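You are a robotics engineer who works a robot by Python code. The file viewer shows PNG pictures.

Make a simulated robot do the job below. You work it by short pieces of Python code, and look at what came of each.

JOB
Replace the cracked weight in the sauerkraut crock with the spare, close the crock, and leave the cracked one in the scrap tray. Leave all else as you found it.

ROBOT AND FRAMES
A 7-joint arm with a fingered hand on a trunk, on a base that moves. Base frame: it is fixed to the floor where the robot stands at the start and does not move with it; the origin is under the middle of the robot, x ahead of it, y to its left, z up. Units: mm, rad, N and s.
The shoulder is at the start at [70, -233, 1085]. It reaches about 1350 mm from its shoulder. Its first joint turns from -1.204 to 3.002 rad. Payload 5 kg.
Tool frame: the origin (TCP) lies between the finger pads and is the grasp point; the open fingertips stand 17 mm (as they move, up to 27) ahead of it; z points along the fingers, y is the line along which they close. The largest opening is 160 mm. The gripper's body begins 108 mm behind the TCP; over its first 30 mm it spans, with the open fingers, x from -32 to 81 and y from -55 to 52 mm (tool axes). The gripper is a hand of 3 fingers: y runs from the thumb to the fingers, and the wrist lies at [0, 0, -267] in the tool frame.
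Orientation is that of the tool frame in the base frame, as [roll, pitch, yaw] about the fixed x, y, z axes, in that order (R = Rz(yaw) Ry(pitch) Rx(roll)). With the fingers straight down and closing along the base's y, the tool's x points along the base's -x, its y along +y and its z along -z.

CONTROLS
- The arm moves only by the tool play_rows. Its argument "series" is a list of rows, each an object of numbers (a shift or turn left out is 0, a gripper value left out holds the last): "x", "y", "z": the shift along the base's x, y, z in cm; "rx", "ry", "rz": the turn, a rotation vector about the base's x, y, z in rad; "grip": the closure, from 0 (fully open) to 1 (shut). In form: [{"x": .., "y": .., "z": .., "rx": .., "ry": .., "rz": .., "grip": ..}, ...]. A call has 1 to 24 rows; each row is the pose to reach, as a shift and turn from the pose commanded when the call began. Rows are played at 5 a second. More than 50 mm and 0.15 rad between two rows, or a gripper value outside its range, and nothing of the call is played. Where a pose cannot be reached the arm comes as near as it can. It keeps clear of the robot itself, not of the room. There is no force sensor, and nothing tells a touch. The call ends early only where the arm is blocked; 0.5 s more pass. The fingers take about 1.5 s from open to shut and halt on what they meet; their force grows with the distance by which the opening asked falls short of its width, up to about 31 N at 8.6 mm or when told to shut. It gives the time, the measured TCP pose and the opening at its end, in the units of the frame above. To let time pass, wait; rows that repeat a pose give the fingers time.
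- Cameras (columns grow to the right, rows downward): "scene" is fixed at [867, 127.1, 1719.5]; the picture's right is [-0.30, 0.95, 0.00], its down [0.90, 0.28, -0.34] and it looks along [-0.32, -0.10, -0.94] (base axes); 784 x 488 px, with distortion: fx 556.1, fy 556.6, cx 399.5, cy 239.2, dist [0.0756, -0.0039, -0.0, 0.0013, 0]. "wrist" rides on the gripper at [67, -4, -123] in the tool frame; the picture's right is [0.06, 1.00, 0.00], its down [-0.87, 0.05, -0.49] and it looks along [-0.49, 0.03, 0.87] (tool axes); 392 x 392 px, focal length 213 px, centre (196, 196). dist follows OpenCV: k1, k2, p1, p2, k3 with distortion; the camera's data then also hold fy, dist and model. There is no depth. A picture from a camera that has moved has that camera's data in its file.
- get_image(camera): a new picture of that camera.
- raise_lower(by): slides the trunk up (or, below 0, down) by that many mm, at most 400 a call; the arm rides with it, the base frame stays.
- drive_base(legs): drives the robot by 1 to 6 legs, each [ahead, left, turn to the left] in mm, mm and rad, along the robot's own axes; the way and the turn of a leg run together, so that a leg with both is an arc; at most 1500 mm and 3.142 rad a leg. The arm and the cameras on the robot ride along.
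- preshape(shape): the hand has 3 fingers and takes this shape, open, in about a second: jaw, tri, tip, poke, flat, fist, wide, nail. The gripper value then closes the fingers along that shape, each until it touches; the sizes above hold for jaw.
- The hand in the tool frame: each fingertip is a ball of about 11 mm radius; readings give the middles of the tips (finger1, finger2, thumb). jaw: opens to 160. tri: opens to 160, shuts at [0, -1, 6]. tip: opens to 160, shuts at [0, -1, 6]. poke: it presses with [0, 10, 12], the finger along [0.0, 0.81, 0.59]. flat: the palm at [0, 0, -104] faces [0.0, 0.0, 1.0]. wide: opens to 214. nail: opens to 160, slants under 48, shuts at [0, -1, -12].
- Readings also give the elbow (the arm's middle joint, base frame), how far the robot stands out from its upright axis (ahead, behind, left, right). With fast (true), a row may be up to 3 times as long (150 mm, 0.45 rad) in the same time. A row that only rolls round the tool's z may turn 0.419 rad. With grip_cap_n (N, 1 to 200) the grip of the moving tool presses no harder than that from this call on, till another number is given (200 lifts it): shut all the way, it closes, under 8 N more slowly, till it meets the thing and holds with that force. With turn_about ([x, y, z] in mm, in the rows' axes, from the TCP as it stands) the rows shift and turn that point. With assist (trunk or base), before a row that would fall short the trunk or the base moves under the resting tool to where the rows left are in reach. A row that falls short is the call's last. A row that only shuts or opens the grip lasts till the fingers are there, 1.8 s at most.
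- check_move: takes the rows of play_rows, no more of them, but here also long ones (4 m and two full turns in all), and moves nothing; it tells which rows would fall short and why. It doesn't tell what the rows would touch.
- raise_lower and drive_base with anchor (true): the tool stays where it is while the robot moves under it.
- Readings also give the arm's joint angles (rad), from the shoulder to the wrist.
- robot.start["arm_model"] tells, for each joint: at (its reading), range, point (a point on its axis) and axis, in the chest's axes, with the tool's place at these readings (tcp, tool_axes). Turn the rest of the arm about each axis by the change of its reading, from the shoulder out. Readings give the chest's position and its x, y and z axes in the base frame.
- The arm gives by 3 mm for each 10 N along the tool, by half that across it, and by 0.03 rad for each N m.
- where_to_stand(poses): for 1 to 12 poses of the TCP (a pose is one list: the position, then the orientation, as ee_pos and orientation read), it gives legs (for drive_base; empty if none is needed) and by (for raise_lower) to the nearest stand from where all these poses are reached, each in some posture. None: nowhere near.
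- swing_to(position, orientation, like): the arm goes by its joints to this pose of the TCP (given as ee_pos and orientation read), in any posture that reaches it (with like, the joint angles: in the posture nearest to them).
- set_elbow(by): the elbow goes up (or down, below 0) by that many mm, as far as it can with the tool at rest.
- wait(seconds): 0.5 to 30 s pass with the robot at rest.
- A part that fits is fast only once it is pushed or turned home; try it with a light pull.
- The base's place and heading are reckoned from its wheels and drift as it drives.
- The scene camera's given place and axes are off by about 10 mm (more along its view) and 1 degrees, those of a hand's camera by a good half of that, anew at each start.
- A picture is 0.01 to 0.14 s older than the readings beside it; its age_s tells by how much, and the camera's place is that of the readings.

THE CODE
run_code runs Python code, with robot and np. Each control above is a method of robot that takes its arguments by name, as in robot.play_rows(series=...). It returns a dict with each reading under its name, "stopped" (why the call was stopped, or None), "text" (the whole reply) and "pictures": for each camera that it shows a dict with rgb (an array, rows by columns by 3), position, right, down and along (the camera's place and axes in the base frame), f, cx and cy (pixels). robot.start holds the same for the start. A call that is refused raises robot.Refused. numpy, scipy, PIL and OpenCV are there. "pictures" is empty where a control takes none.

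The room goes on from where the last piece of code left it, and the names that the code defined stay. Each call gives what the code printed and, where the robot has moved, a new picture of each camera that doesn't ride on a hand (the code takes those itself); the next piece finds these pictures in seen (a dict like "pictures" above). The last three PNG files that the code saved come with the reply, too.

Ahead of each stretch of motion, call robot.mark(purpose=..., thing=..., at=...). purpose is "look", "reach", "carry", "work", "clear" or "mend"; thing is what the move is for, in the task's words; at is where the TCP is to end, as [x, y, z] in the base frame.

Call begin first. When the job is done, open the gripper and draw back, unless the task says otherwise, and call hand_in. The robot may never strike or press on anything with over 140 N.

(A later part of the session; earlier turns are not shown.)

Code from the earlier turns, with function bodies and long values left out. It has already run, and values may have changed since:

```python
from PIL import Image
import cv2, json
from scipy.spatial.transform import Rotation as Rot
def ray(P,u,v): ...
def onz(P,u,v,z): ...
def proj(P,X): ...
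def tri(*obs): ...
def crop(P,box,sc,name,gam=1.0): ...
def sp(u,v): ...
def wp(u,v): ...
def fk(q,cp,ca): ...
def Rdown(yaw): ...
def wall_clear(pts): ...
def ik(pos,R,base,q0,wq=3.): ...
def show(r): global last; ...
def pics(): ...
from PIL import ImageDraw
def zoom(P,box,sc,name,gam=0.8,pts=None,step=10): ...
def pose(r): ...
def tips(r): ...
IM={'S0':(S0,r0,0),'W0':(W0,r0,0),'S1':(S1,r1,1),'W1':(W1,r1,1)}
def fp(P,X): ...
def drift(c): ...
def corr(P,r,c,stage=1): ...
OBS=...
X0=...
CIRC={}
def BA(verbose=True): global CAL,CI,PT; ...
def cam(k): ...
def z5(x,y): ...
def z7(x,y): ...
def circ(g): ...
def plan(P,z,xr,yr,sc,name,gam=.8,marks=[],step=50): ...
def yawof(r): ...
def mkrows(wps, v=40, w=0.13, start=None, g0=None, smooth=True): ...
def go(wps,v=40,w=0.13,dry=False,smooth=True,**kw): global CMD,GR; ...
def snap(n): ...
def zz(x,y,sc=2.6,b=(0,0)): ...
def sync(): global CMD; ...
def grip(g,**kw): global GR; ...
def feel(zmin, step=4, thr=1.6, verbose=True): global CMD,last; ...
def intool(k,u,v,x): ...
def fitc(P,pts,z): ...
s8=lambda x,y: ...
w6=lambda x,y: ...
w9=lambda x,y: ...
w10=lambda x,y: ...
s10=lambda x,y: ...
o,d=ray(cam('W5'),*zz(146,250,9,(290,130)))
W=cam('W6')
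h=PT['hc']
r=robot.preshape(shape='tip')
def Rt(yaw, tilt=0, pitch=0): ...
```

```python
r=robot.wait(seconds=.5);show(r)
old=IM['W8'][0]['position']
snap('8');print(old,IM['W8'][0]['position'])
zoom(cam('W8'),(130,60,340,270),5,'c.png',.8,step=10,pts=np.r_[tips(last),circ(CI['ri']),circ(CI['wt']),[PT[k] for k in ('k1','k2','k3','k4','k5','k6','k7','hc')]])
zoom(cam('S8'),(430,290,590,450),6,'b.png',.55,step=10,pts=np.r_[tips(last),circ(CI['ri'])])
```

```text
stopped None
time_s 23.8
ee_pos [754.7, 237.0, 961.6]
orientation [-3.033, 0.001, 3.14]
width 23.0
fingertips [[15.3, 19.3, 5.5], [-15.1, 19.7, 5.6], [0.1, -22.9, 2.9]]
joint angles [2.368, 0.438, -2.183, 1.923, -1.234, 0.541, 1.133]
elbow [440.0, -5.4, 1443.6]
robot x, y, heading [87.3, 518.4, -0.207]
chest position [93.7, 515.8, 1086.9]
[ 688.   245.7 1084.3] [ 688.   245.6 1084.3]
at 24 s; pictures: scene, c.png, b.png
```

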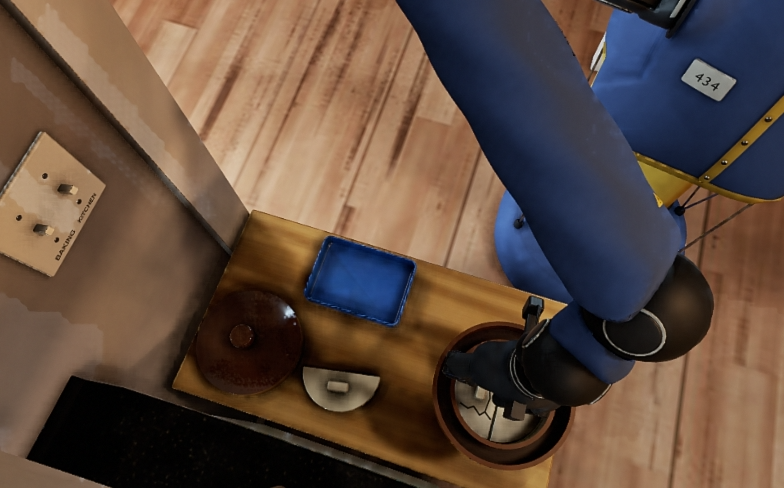

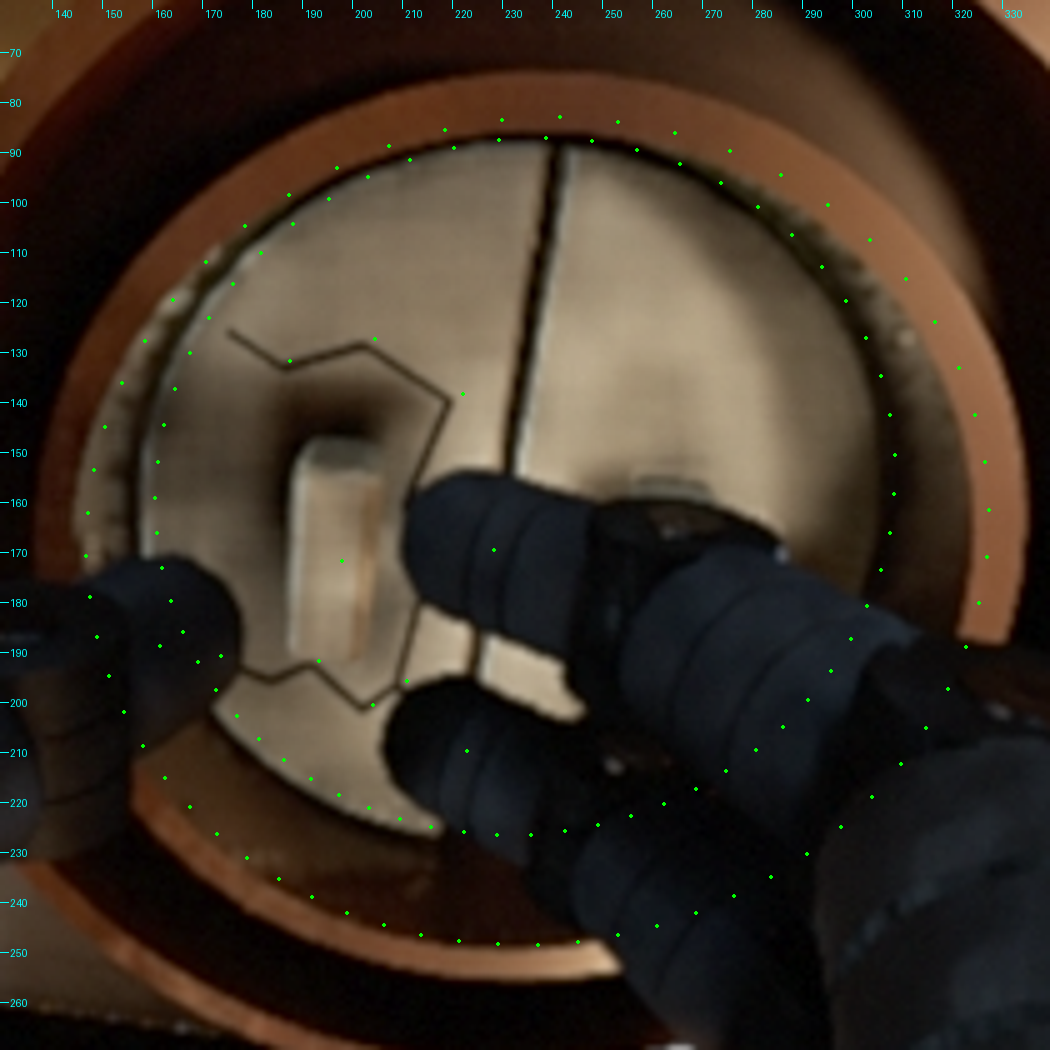

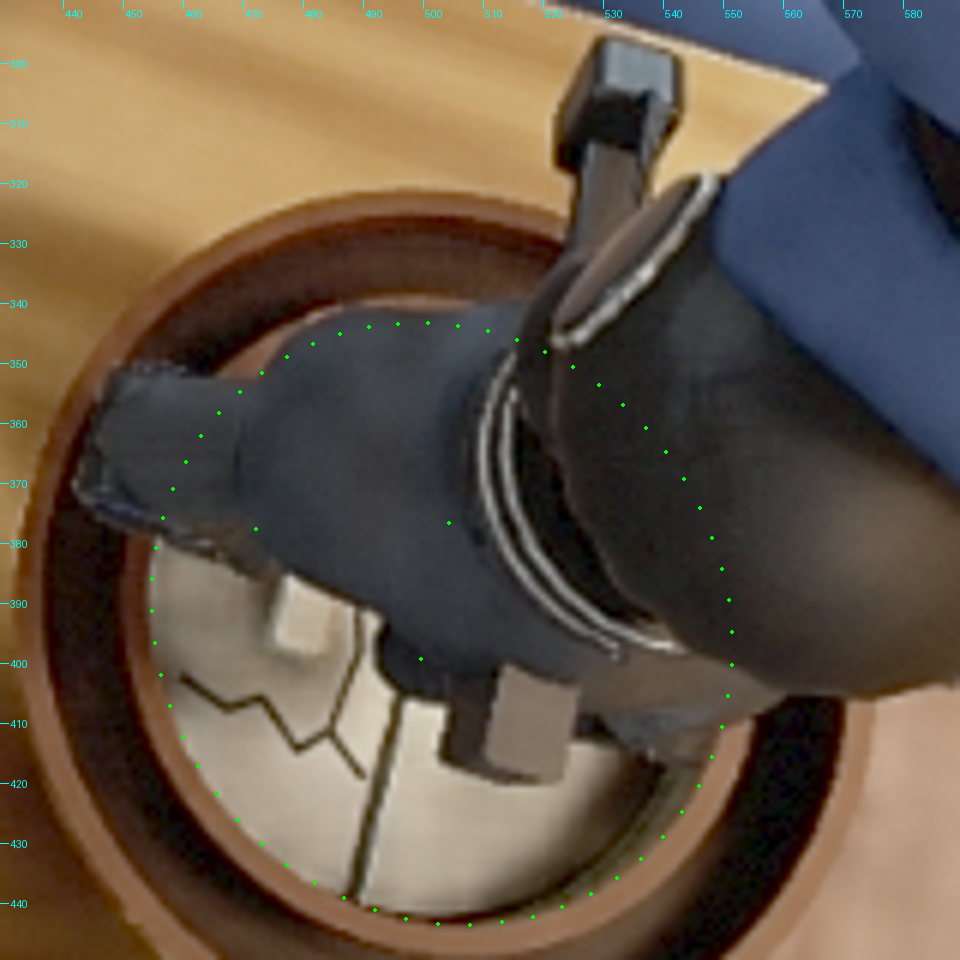

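```python
w5=lambda x,y:zz(x,y,5,(130,60))
for n,p in [('k1',(286,369)),('k2',(362,345)),('k3',(449,402)),('k5',(362,709)),('k6',(311,665))]:
    OBS[n].append(('W8',*w5(*p),.6))
OBS['hc'].append(('W8',196.0,172.3,.8))
CIRC['ri'][1].append(('W8',[w5(*p) for p in [(74,520),(112,385),(215,252),(530,131),(800,208),(930,375),(974,530),(520,947),(330,912),(200,830)]],.7))
CIRC['wt'][1].append(('W8',[w5(*p) for p in [(139,500),(200,322),(330,192),(510,141),(700,180),(875,450),(300,785)]],.7))
BA()
W=cam('W8');h=PT['hc']
print('direct',onz(W,196,172.3,h[2]),[onz(W,*p,h[2]) for p in [(188.3,154),(205.5,154),(187.3,191),(203,191)]],'rim',onz(W,*w5(74,520),CI['ri'][2]))
p,R=pose(last)
# side view of the thumb, rectified on the tool plane x=12
def side(k,x,name,yr=(-95,85),zr=(-85,30),sc=6):
    P=cam(k);p,R=pose(IM[k][1])
    Y,Z=np.meshgrid(np.arange(*yr,1/sc),np.arange(*zr,1/sc));X=np.c_[0*Y.ravel()+x,Y.ravel(),Z.ravel()]@R.T+p
    q=fp(P,X).astype(np.float32);im=cv2.remap(P['rgb'],q[:,0].reshape(Y.shape),q[:,1].reshape(Y.shape),cv2.INTER_CUBIC)
    im=Image.fromarray(((im/255.)**.5*255).astype(np.uint8));d=ImageDraw.Draw(im)
    for y in range(-90,90,10):d.line([(y-yr[0])*sc,0,(y-yr[0])*sc,8],fill='cyan');d.text(((y-yr[0])*sc,8),str(y),fill='cyan')
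    for z in range(-80,30,10):d.line([0,(z-zr[0])*sc,8,(z-zr[0])*sc],fill='cyan');d.text((10,(z-zr[0])*sc-5),str(z),fill='cyan')
    for t in IM[k][1]['fingertips']:d.ellipse([(t[1]-11-yr[0])*sc,(t[2]-11-zr[0])*sc,(t[1]+11-yr[0])*sc,(t[2]+11-zr[0])*sc],outline='lime')
    im.save(name)
side('W8',11,'a.png')
zoom(W,(0,150,200,290),5.5,'b.png',.45)
```

```text
cal [-2.892, 20.219, 5.6, -0.005, 0.01, -0.013, -1.885, 2.302, 1.337, 0.009, 0.008, 0.002, 0.694, 9.716, 0.005] rms 0.7111249142881971 max 3.2219229834678065 190
tNR [ 550.5 -232.8  777.2] [1.9 1.9 2.6]
tFR [ 882.3 -237.4  777.3] [1.6 1.9 2.6]
tNL [560.7 381.  777.4] [1.4 1.4 2.7]
spR [792.7 -42.4 794.4] [0.8 0.7 1.1]
spL [772.7  83.7 794.4] [0.9 0.8 1.2]
hd [806.8  25.5 813.3] [1.  1.  1.9]
knob [756.6 259.8 988.5] [0.8 0.6 1.5]
k1 [729.1 221.4 908.8] [0.6 0.5 1.5]
k2 [724.4 234.  910. ] [0.6 0.5 1.5]
k3 [732.  248.7 909.9] [0.7 0.6 1.5]
k4 [785.3 245.4 908.8] [0.8 0.8 1.9]
k5 [791.6 239.  908.6] [0.8 0.6 1.4]
k6 [782.9 228.7 909.4] [0.8 0.6 1.4]
k7 [784.2 210.2 908.9] [0.8 0.7 2.1]
hc [755.8 233.  925.4] [0.8 0.6 1.6]
hg [756.6 286.8 925.8] [0.8 1.1 2.1]
gap [757.1 259.5 940.3  87.2] [0.7 0.6 1.3 0.3]
rim [757.1 259.9 940.5  96.2] [0.8 0.6 1.5 0.4]
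ri [756.6 259.3 937.1  64.7] [0.6 0.5 1.  0.2]
wt [756.5 259.2 908.6  62.2] [0.7 0.6 1.4 0.4]
direct [755.7 232.9 925.4] [array([741.2, 226.1, 925.4]), array([740. , 239.3, 925.4]), array([773.4, 226.6, 925.4]), array([771.8, 239.8, 925.4])] rim [747.9 194.9 937.1]
at 24 s; pictures: a.png, b.png
```

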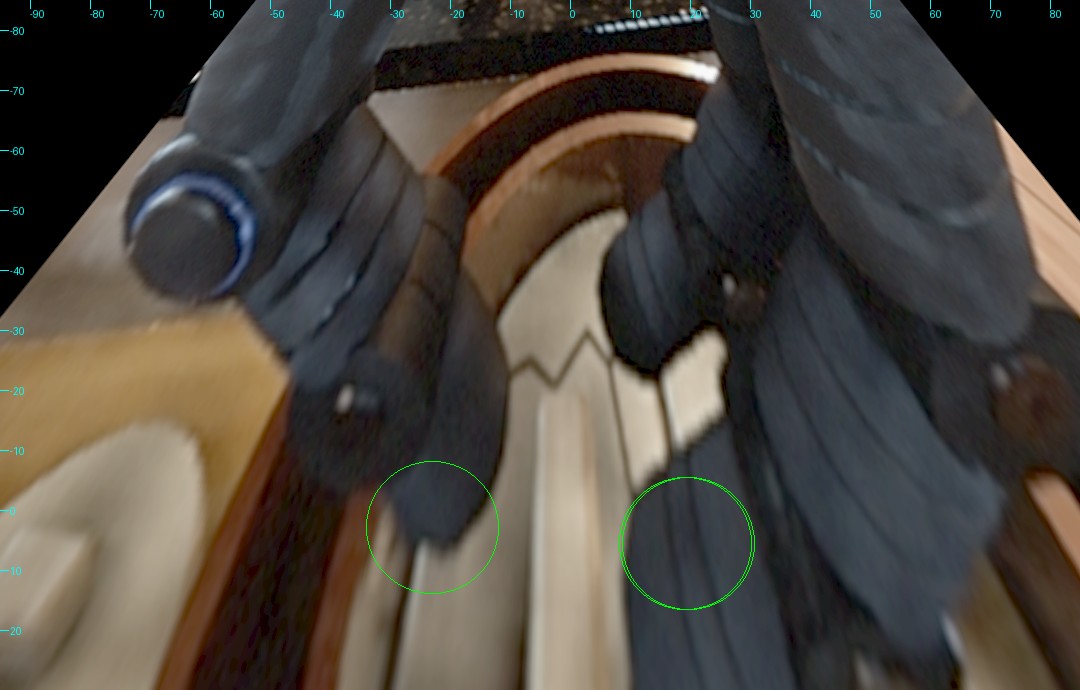

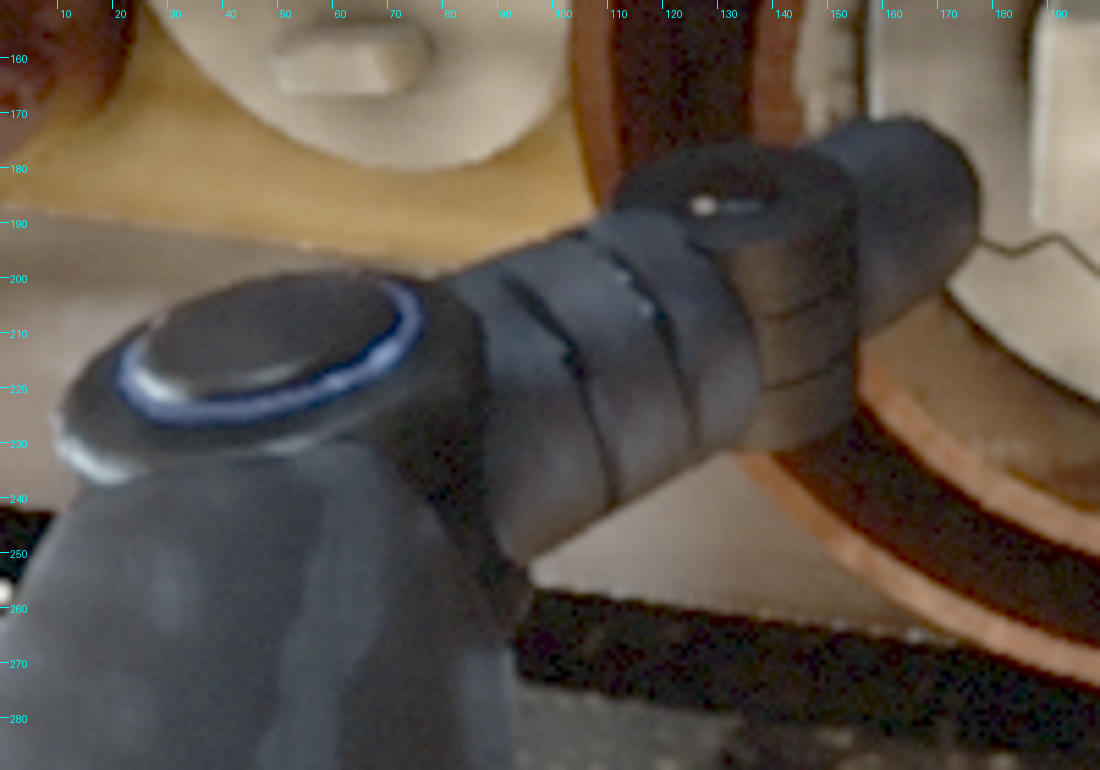

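```python
sync()
go([((756.4,237.6,942),Rt(0,3),None),((756.4,237.6,927.3),None,None)],v=9)
print(tips(last))
snap('9')
zoom(cam('W9'),(110,90,330,280),5,'c.png',.6,step=10,pts=np.r_[tips(last),circ(CI['ri']),[PT[k] for k in ('k1','k2','k3','k4','k5','k6','k7','hc')]])
```

```text
stopped None
time_s 25.3
ee_pos [757.0, 235.7, 927.7]
orientation [-3.088, -0.001, 3.14]
width 24.0
fingertips [[15.2, 22.1, 6.3], [-15.0, 22.5, 6.0], [0.2, -23.8, 4.6]]
joint angles [2.323, 0.471, -2.192, 1.937, -1.176, 0.506, 1.147]
elbow [449.1, -25.7, 1423.2]
robot x, y, heading [87.2, 518.4, -0.207]
chest position [93.4, 515.5, 1087.1]
[[741.8 257.5 920.2]
 [772.  257.8 920.5]
 [756.8 211.7 924.4]]
at 25 s; pictures: scene, c.png
```

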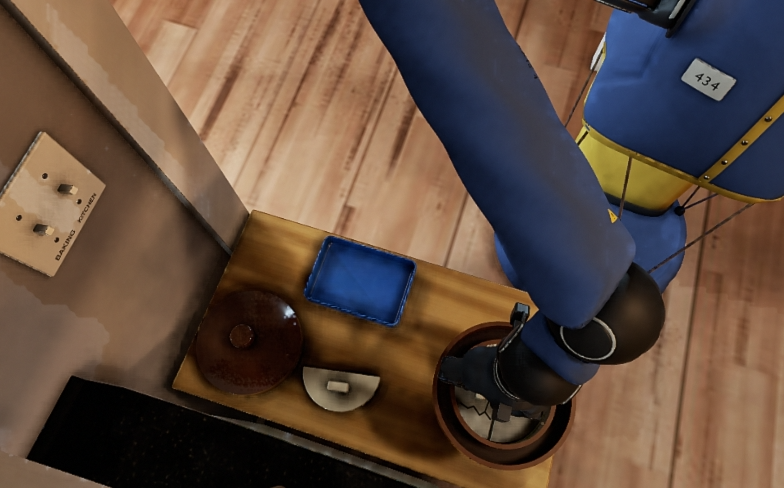

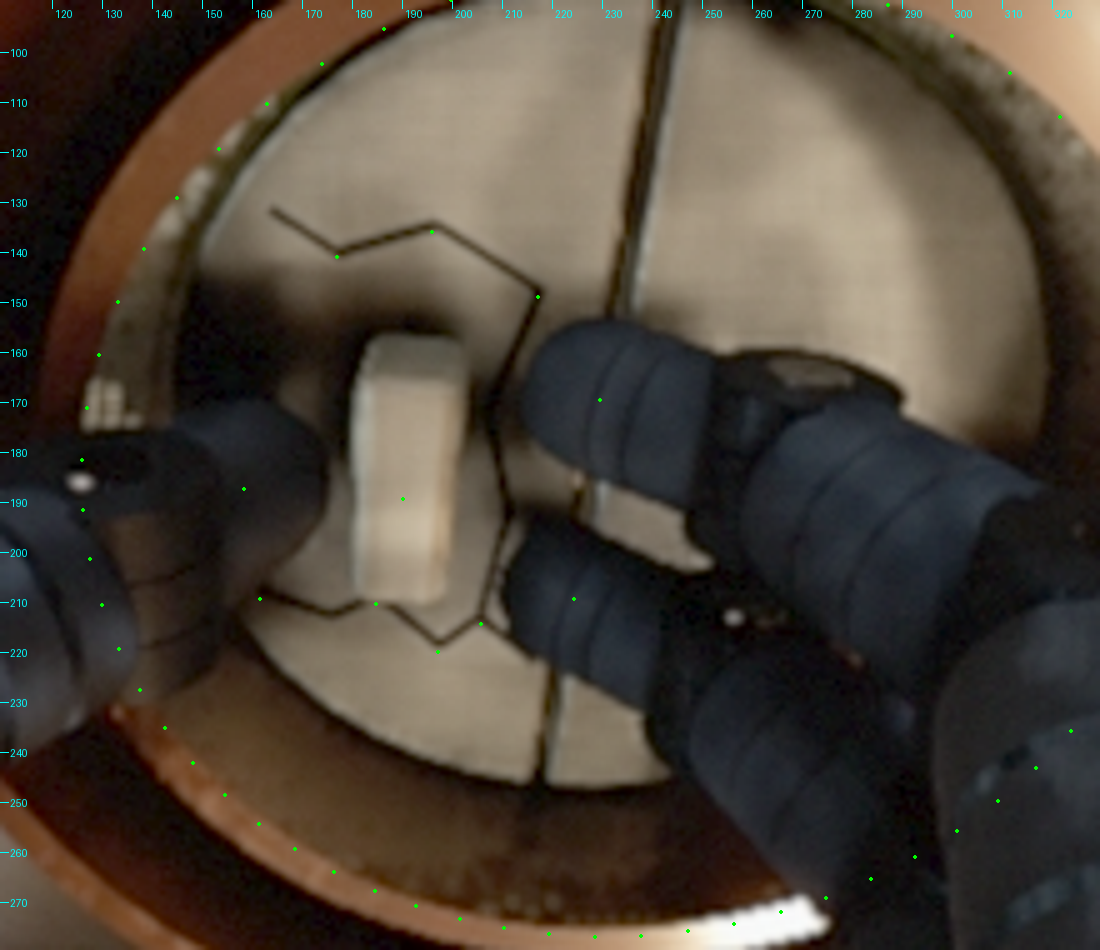

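```python
robot.mark(purpose='reach',thing='cracked weight',at=[757,235,927])
r=robot.play_rows(series=[dict(y=-.08,z=-.04,grip=.92),dict(y=-.08,z=-.04,grip=1.),dict(y=-.08,z=-.04,grip=1.)],grip_cap_n=18);GR=1.;show(r)
print(tips(last))
snap('10')
zoom(cam('W10'),(110,90,330,280),5,'c.png',.6,step=10,pts=np.r_[tips(last),circ(CI['ri']),[PT[k] for k in ('k1','k2','k3','k4','k5','k6','k7','hc')]])
```

```text
stopped None
time_s 26.7
ee_pos [756.6, 236.3, 926.9]
orientation [-3.084, -0.001, -3.141]
width 14.0
fingertips [[15.5, 15.3, 4.6], [-15.2, 15.5, 5.1], [-0.2, -15.8, 3.9]]
joint angles [2.323, 0.471, -2.192, 1.939, -1.176, 0.503, 1.148]
elbow [449.5, -24.5, 1418.9]
robot x, y, heading [87.3, 518.4, -0.207]
chest position [93.8, 515.7, 1087.0]
[[741.1 251.3 921.4]
 [771.8 251.5 920.9]
 [756.8 220.3 923.9]]
at 27 s; pictures: scene, c.png
```

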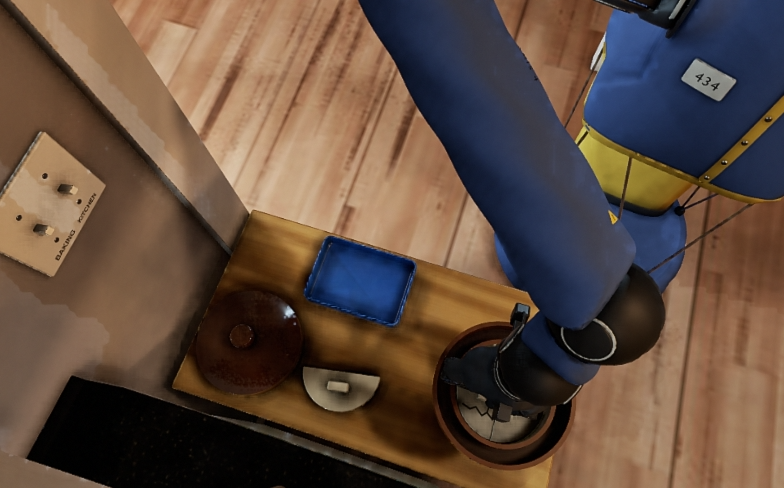

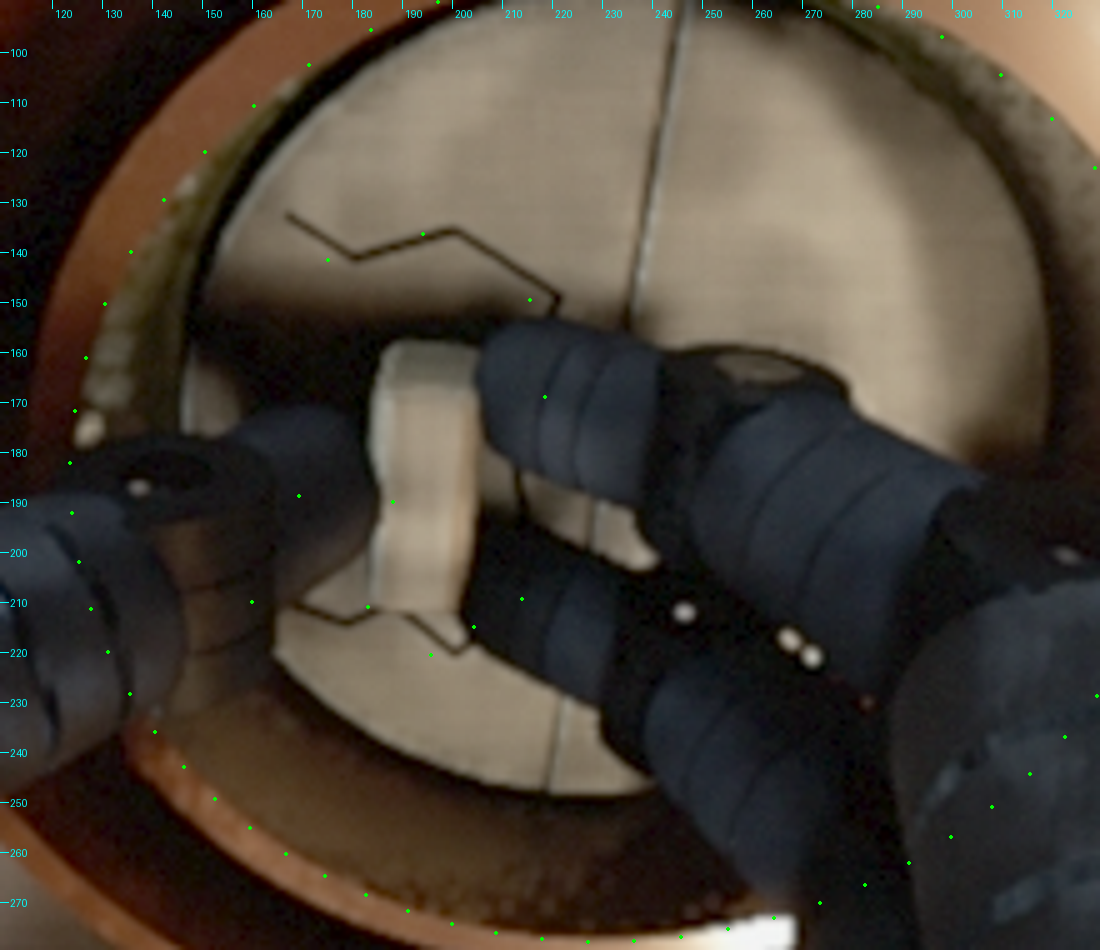

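```python
CRGRASP=pose(last)
sync()
robot.mark(purpose='carry',thing='cracked weight',at=[624,3,815])
go([((756.6,235.0,933),None,None),((756.6,234.8,965),None,None),((756.6,234.8,992),None,None)],v=11)
print(tips(last))
snap('11')
zoom(cam('W11'),(0,0,392,392),2.6,'c.png',.7,step=20)
```

```text
stopped None
time_s 28.4
ee_pos [756.7, 233.2, 992.6]
orientation [-3.084, 0.001, -3.141]
width 13.4
fingertips [[15.5, 15.3, 4.6], [-15.2, 15.5, 5.1], [-0.2, -15.8, 3.9]]
joint angles [2.395, 0.468, -2.171, 1.894, -1.239, 0.597, 1.091]
elbow [422.5, -17.5, 1447.4]
robot x, y, heading [87.3, 518.4, -0.207]
chest position [93.6, 515.7, 1087.1]
[[741.2 248.2 987.1]
 [771.9 248.4 986.6]
 [756.9 217.2 989.6]]
at 28 s; pictures: scene, c.png
```

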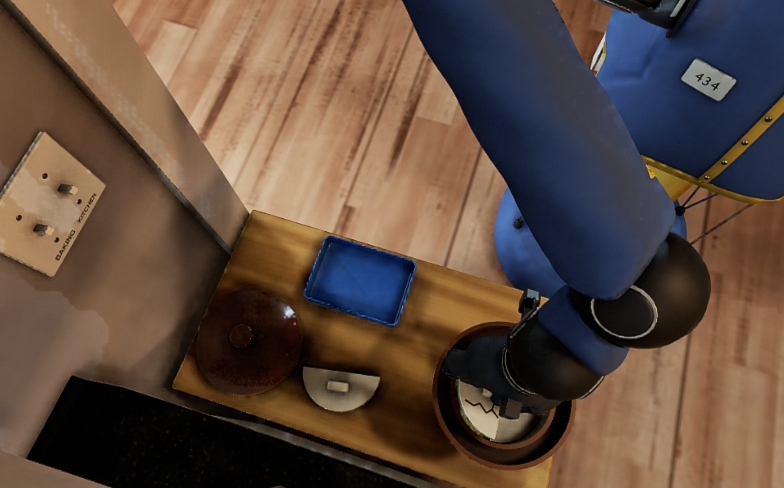

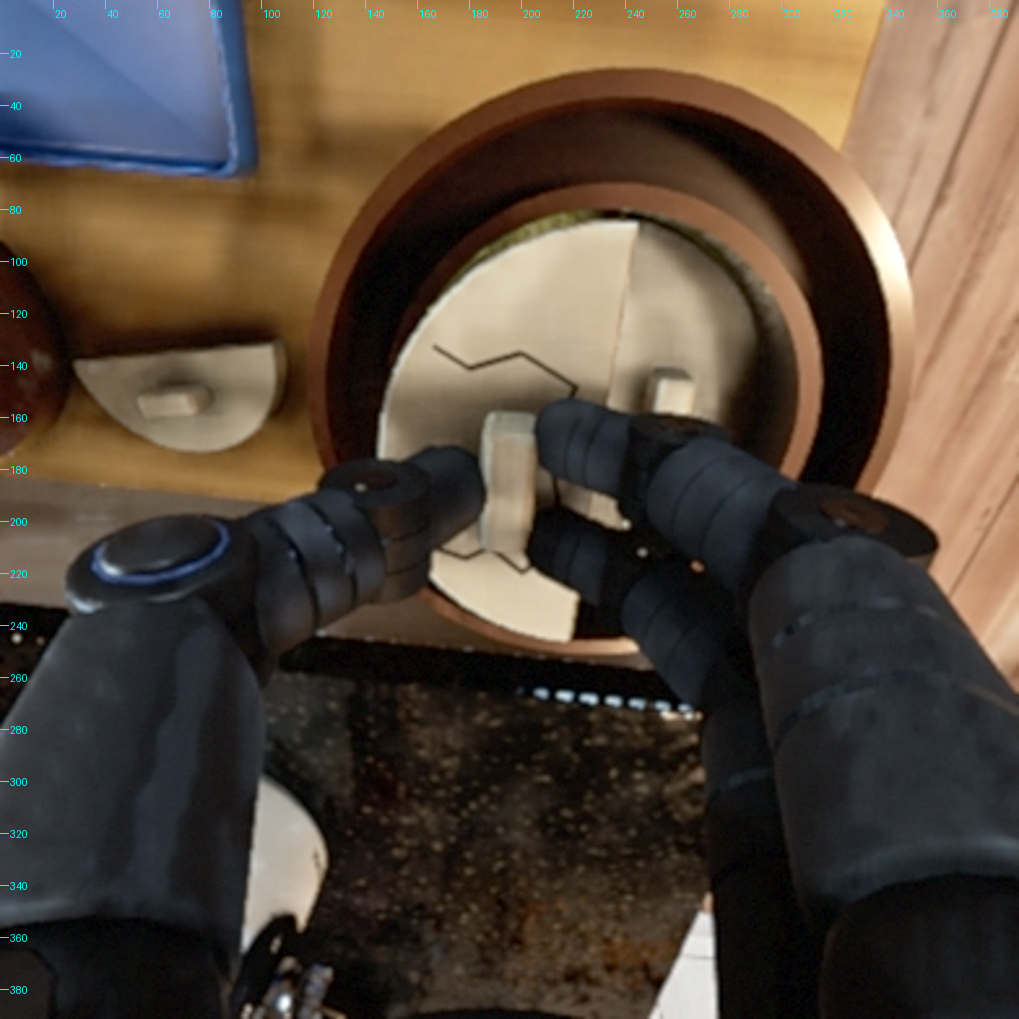

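```python
for n,a,b in [('c1',(655,472),(575,443)),('c2',(834,522),(772,458)),('c3',(795,655),(730,575)),('c4',(607,596),(560,558))]:
    print(n,*tri((cam('S0'),)+sp(*a)[1:],(cam('W0'),)+wp(*b)[1:]))
q=np.array(last['joint angles'])
for pos,y in [((700,120,995),40),((640,20,930),80),((624,2,815),89),((806,25,815),99)]:
    q,p,e=ik(np.array(pos),Rt(y,3),(93,515,-.2,0),q);print(pos,np.round(q,2).tolist(),p[3],p[4],wall_clear(p),e)
sync()
go([((735,190,1003),Rt(15,3),None),((675,80,985),Rt(55,3),None),((630,10,910),Rt(85,3),None),((624,2,845),Rt(89,3),None)],v=34,w=.13)
snap('12')
zoom(cam('W12'),(0,0,392,392),2.6,'c.png',.7,step=20)
```

```text
c1 [566.7 -80.3 796.3] [1.0, 1.0]
c2 [567.   87.9 804.1] [1.1, 1.1]
c3 [690.1  87.5 807.1] [1.2, 1.2]
c4 [686.1 -79.6 801.8] [0.0, 0.0]
(700, 120, 995) [2.52, 0.67, -2.32, 2.01, -1.22, 0.55, 0.27] [ 328.8 -100.2 1444. ] [ 647.7  161.8 1339.1] 261.9483204870287 0.032680587085144465
(640, 20, 930) [2.58, 0.88, -2.49, 2.11, -1.19, 0.43, -0.56] [ 249.  -176.2 1391.1] [ 592.9   49.3 1280.3] 233.65021834935004 0.03441764340142994
(624, 2, 815) [2.45, 0.95, -2.56, 2.15, -1.1, 0.24, -0.72] [ 263.8 -206.  1332.8] [ 588.7   17.4 1171.9] 205.0224722832943 0.01050863258206866
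(806, 25, 815) [2.24, 0.67, -2.48, 1.76, -0.99, 0.39, -0.94] [ 414.7 -118.7 1349.3] [ 761.9   47.5 1167.2] 184.55051865102118 0.027785734075886786
stopped None
time_s 32.0
ee_pos [624.2, 2.6, 842.8]
orientation [-3.089, 0.001, -1.589]
width 13.5
fingertips [[15.5, 15.3, 4.6], [-15.2, 15.5, 5.1], [-0.2, -15.8, 3.9]]
joint angles [2.396, 1.005, -2.372, 2.147, -1.26, 0.26, -0.73]
elbow [256.2, -222.0, 1303.9]
robot x, y, heading [87.2, 518.4, -0.207]
chest position [92.1, 515.0, 1084.4]
at 32 s; pictures: scene, c.png
```

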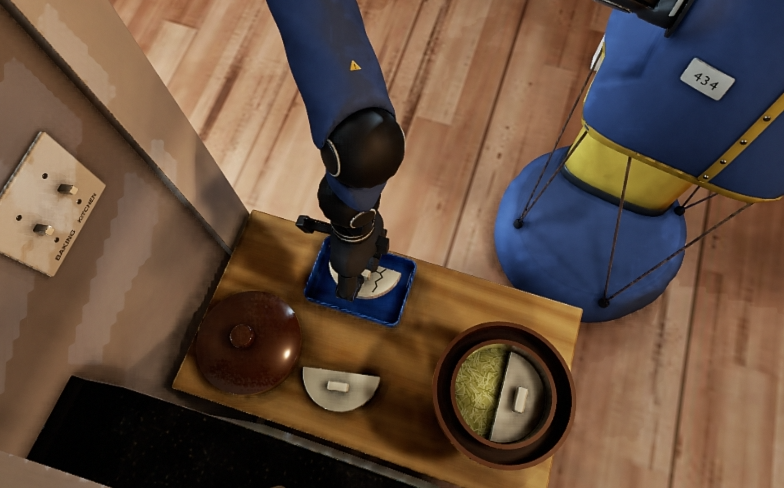

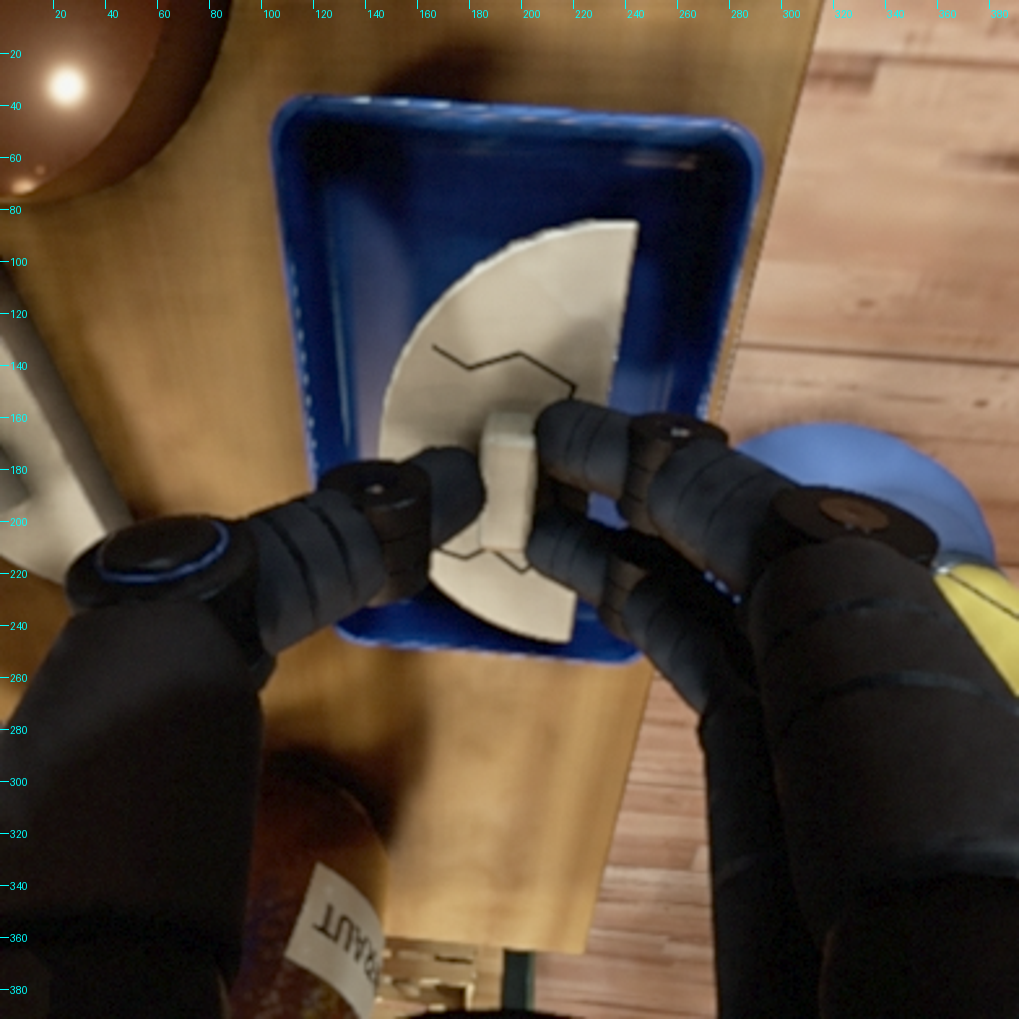

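```python
sync()
go([((624,3,815),None,None)],v=12)
feel(805,step=3,thr=1.3)
snap('13')
zoom(cam('W13'),(0,0,392,392),2.6,'c.png',.7,step=20)
```

```text
stopped None
time_s 33.3
ee_pos [624.7, 2.7, 820.5]
orientation [-3.089, 0.001, -1.589]
width 14.7
fingertips [[15.5, 15.3, 4.6], [-15.2, 13.6, 5.2], [-0.2, -15.8, 3.9]]
joint angles [2.314, 1.03, -2.313, 2.147, -1.278, 0.213, -0.731]
elbow [262.6, -232.2, 1275.6]
robot x, y, heading [87.2, 518.4, -0.207]
chest position [91.6, 515.5, 1083.9]
817.5 [624.9, 3.3, 820.8] lag 3.3 [-3.087, 0.0, -1.589] 15.2 [[14.5, 13.9, 4.2], [-15.2, 13.6, 5.2], [0.3, -16.7, 2.3]] None
at 34 s; pictures: scene, c.png
```

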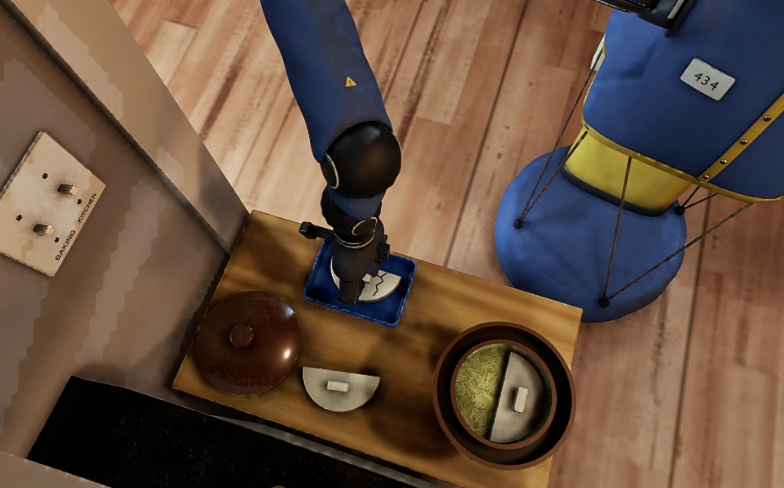

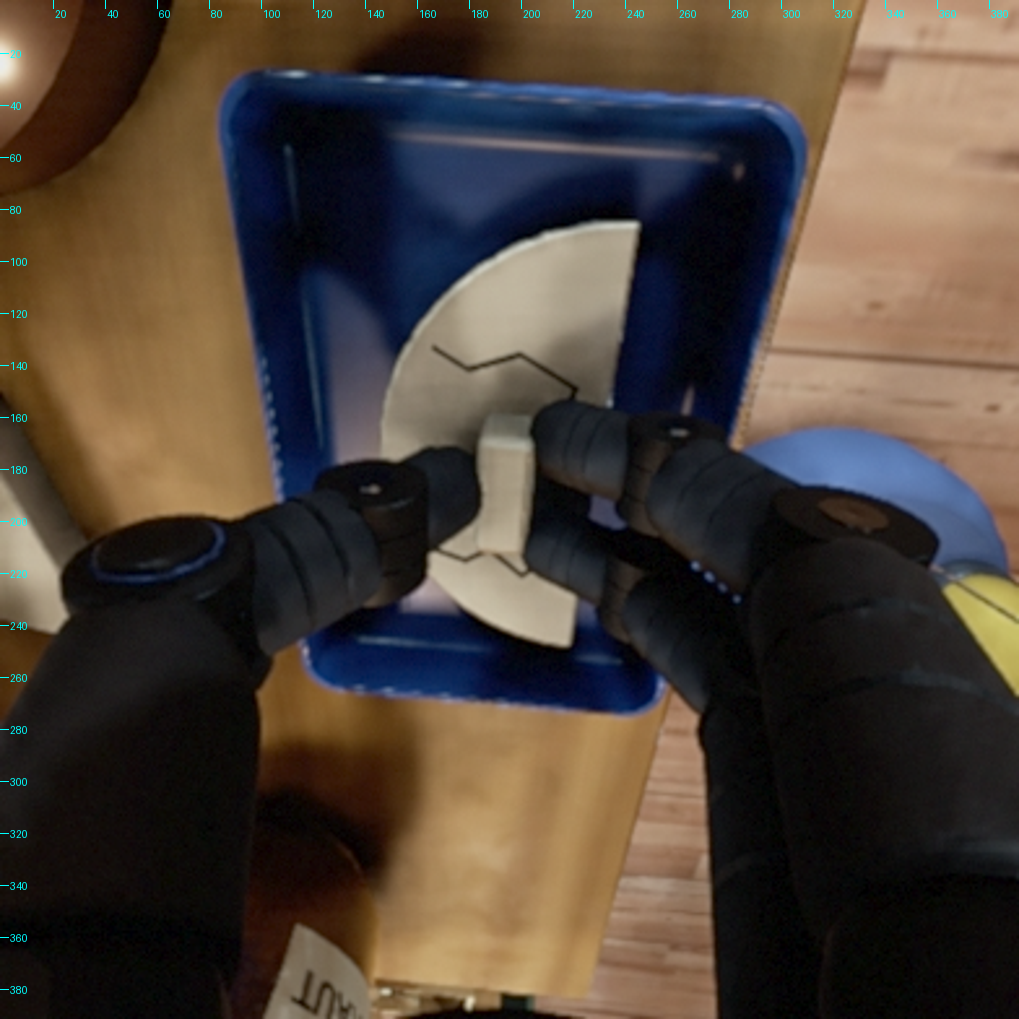

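```python
robot.mark(purpose='clear',thing='cracked weight',at=[625,3,824])
r=robot.play_rows(series=[dict(z=.7,grip=.95),dict(z=.8,grip=.8),dict(z=.8,grip=.78),dict(z=.9,grip=.78)]);GR=.78;show(r);sync()
robot.mark(purpose='reach',thing='spare weight',at=[807,25,816])
if last['width']>24:
    go([((627,3,855),None,None),((715,14,880),Rt(94,2.5),None),((800,25,865),Rt(99,2),None),((806.5,25.5,848),Rt(99,2),None)],v=32)
snap('14')
zoom(cam('W14'),(100,60,300,270),5,'c.png',.9,step=10,pts=np.r_[tips(last),[PT[k] for k in ('spR','spL','hd')]])
```

```text
stopped None
time_s 35.2
ee_pos [624.3, 4.3, 822.2]
orientation [-3.09, 0.0, -1.59]
width 33.7
fingertips [[14.9, 26.7, 7.3], [-15.1, 27.6, 6.4], [0.5, -28.9, 5.6]]
joint angles [2.316, 1.031, -2.309, 2.149, -1.283, 0.216, -0.731]
elbow [258.9, -227.0, 1278.8]
robot x, y, heading [87.2, 518.4, -0.207]
chest position [91.9, 514.0, 1083.6]
stopped None
time_s 37.5
ee_pos [807.5, 24.0, 849.3]
orientation [-3.104, 0.002, -1.411]
width 33.6
fingertips [[15.2, 28.2, 6.3], [-15.1, 27.6, 6.4], [0.5, -28.9, 5.6]]
joint angles [2.189, 0.728, -2.269, 1.735, -1.21, 0.374, -1.005]
elbow [407.0, -143.6, 1320.3]
robot x, y, heading [87.2, 518.4, -0.207]
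chest position [94.4, 513.8, 1084.9]
at 37 s; pictures: scene, c.png
```

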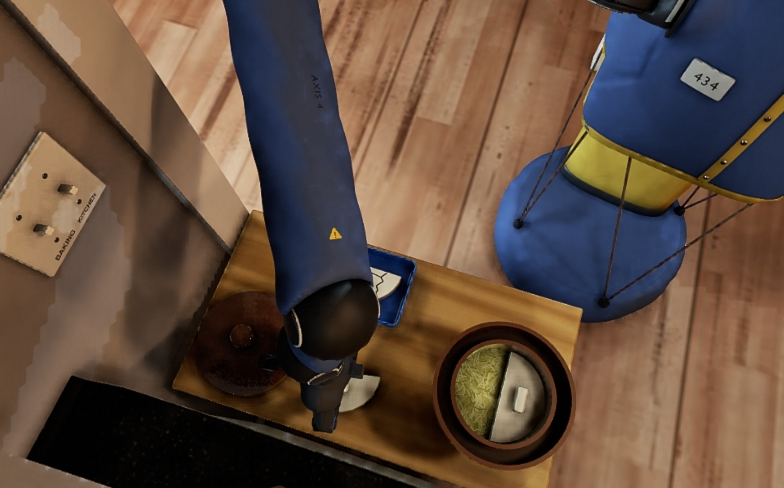

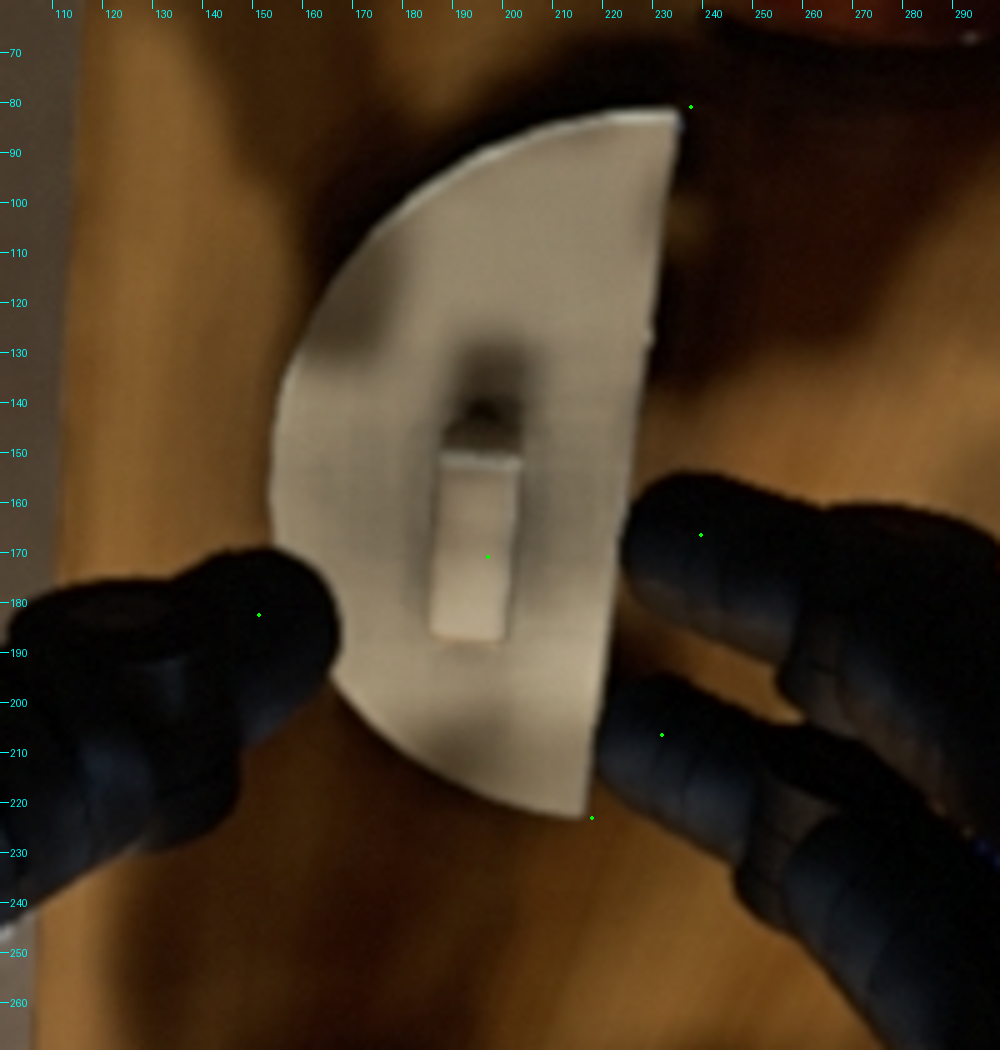

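```python
W13=cam('W13');W14=cam('W14');p13=pose(IM['W13'][1])[0]
for dz in (16,18,20):
    a,b=onz(W13,*zz(640,222),p13[2]-dz),onz(W13,*zz(571,648),p13[2]-dz);print('cracked',dz,np.linalg.norm(a-b),a,b)
w=lambda x,y:zz(x,y,5,(100,60))
for z in (792,794,796,798,800):
    a,b=onz(W14,*w(680,109),z),onz(W14,*w(584,818),z);print('spare',z,np.linalg.norm(a-b),a,b,np.degrees(np.arctan2(*(b-a)[1::-1])),onz(W14,194.3,170.5,z+17))
OBS['spR'].append(('W14',*w(680,109),.7));OBS['spL'].append(('W14',*w(584,818),.7));OBS['hd'].append(('W14',194.3,170.5,.8))
BA()
zoom(cam('S12'),(445,335,565,455),8,'c.png',1.0,step=5)
zoom(cam('S4'),(445,335,565,455),8,'b.png',1.0,step=5)
```

```text
cracked 16 122.11205752422306 [599.5 -58.9 804.8] [603.   63.1 804.8]
cracked 18 123.90730591579697 [599.2 -58.9 802.8] [602.8  65.  802.8]
cracked 20 125.70255430737087 [598.9 -58.9 800.8] [602.5  66.8 800.8]
spare 792 129.35136819318237 [793.9 -41.9 792. ] [773.7  85.9 792. ] 98.97488196100666 [809.   27.5 809. ]
spare 794 127.91397907629042 [794.1 -41.8 794. ] [774.2  84.5 794. ] 98.97488196100664 [809.   26.7 811. ]
spare 796 126.47658995939848 [794.3 -41.8 796. ] [774.6  83.1 796. ] 98.97488196100664 [809.1  25.9 813. ]
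spare 798 125.03920084250652 [794.6 -41.8 798. ] [775.1  81.7 798. ] 98.97488196100663 [809.2  25.1 815. ]
spare 800 123.60181172561452 [794.8 -41.7 800. ] [775.5  80.4 800. ] 98.97488196100663 [809.2  24.3 817. ]
cal [-2.762, 19.677, 6.308, -0.004, 0.009, -0.012, -2.214, 2.792, 1.531, 0.009, 0.008, 0.001, 1.42, 9.505, 0.005] rms 0.7142200076845477 max 3.245053979161443 196
tNR [ 551.7 -232.3  777.2] [1.8 1.8 2.6]
tFR [ 883.5 -236.7  777.4] [1.4 1.7 2.6]
tNL [561.  381.6 777.5] [1.3 1.4 2.6]
spR [793.5 -41.7 794. ] [0.4 0.4 1. ]
spL [773.4  84.4 794.1] [0.5 0.6 1.1]
hd [808.   26.  812.9] [0.5 0.5 1.4]
knob [757.1 260.3 988.4] [0.7 0.6 1.5]
k1 [729.5 222.  908.4] [0.4 0.4 1.5]
k2 [724.9 234.6 909.6] [0.4 0.4 1.4]
k3 [732.4 249.2 909.5] [0.5 0.5 1.4]
k4 [785.9 246.1 908.4] [0.6 0.7 1.9]
k5 [792.1 239.6 908.2] [0.6 0.5 1.4]
k6 [783.4 229.3 909. ] [0.6 0.5 1.4]
k7 [784.7 210.8 908.4] [0.6 0.6 2. ]
hc [756.3 233.6 925. ] [0.6 0.5 1.6]
hg [757.1 287.4 925.5] [0.6 1.1 2.1]
gap [757.6 260.1 940.1  87.3] [0.5 0.5 1.3 0.3]
rim [757.7 260.5 940.3  96.2] [0.6 0.5 1.5 0.4]
ri [757.1 260.  936.8  64.8] [0.4 0.4 1.  0.2]
wt [756.9 259.8 908.2  62.3] [0.5 0.4 1.4 0.4]
at 37 s; pictures: c.png, b.png
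```

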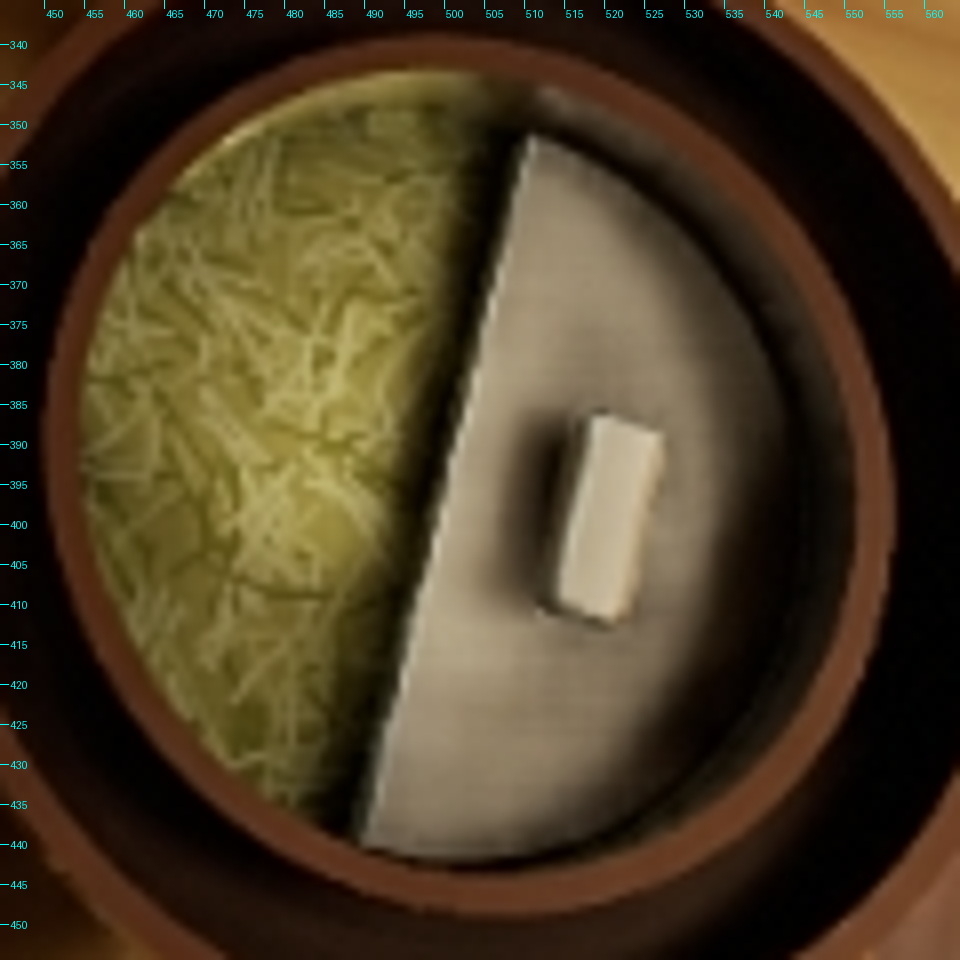

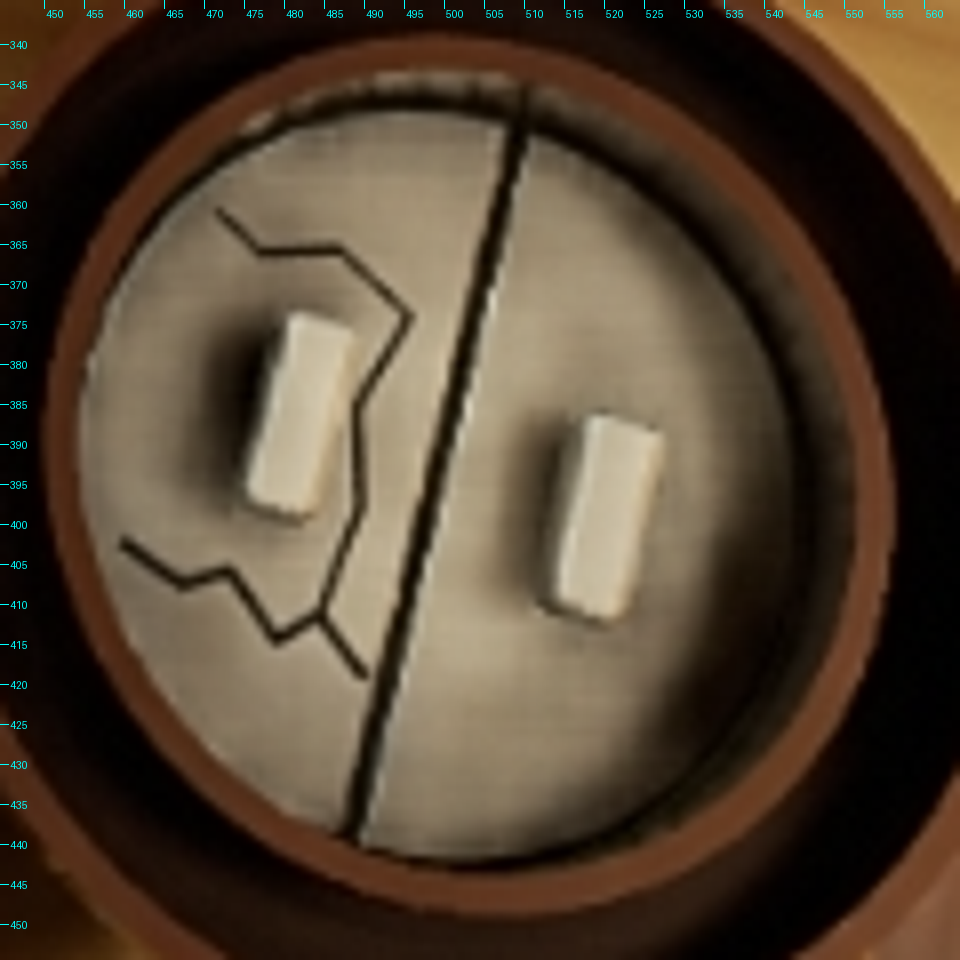

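```python
sync()
go([((808.3,26,830),Rt(99,2),.8),((808.3,26,816),None,.83)],v=11)
r=robot.play_rows(series=[dict(grip=.92),dict(grip=1.),dict(grip=1.)],grip_cap_n=20);GR=1.;show(r)
print(tips(last))
snap('15')
zoom(cam('W15'),(110,60,310,270),5,'c.png',.8,step=10,pts=np.r_[tips(last),[PT[k] for k in ('spR','spL','hd')]])
```

```text
stopped None
time_s 38.9
ee_pos [806.2, 25.1, 815.5]
orientation [-3.102, 0.002, -1.411]
width 25.4
fingertips [[15.3, 23.1, 6.9], [-15.5, 22.9, 5.3], [0.2, -24.7, 5.2]]
joint angles [2.143, 0.733, -2.267, 1.742, -1.18, 0.332, -0.993]
elbow [415.3, -146.2, 1303.7]
robot x, y, heading [87.2, 518.4, -0.207]
chest position [94.6, 513.8, 1084.9]
stopped None
time_s 41.0
ee_pos [806.5, 24.8, 815.9]
orientation [-3.104, 0.002, -1.411]
width 13.8
fingertips [[15.3, 15.4, 6.0], [-14.6, 15.4, 5.0], [-0.5, -16.4, 3.1]]
joint angles [2.143, 0.731, -2.267, 1.74, -1.182, 0.333, -0.993]
elbow [414.4, -144.9, 1300.2]
robot x, y, heading [87.2, 518.4, -0.207]
chest position [94.7, 513.7, 1084.8]
[[794.    7.3 809.3]
 [789.2  36.8 810.4]
 [822.7  27.9 813.4]]
at 41 s; pictures: scene, c.png
```

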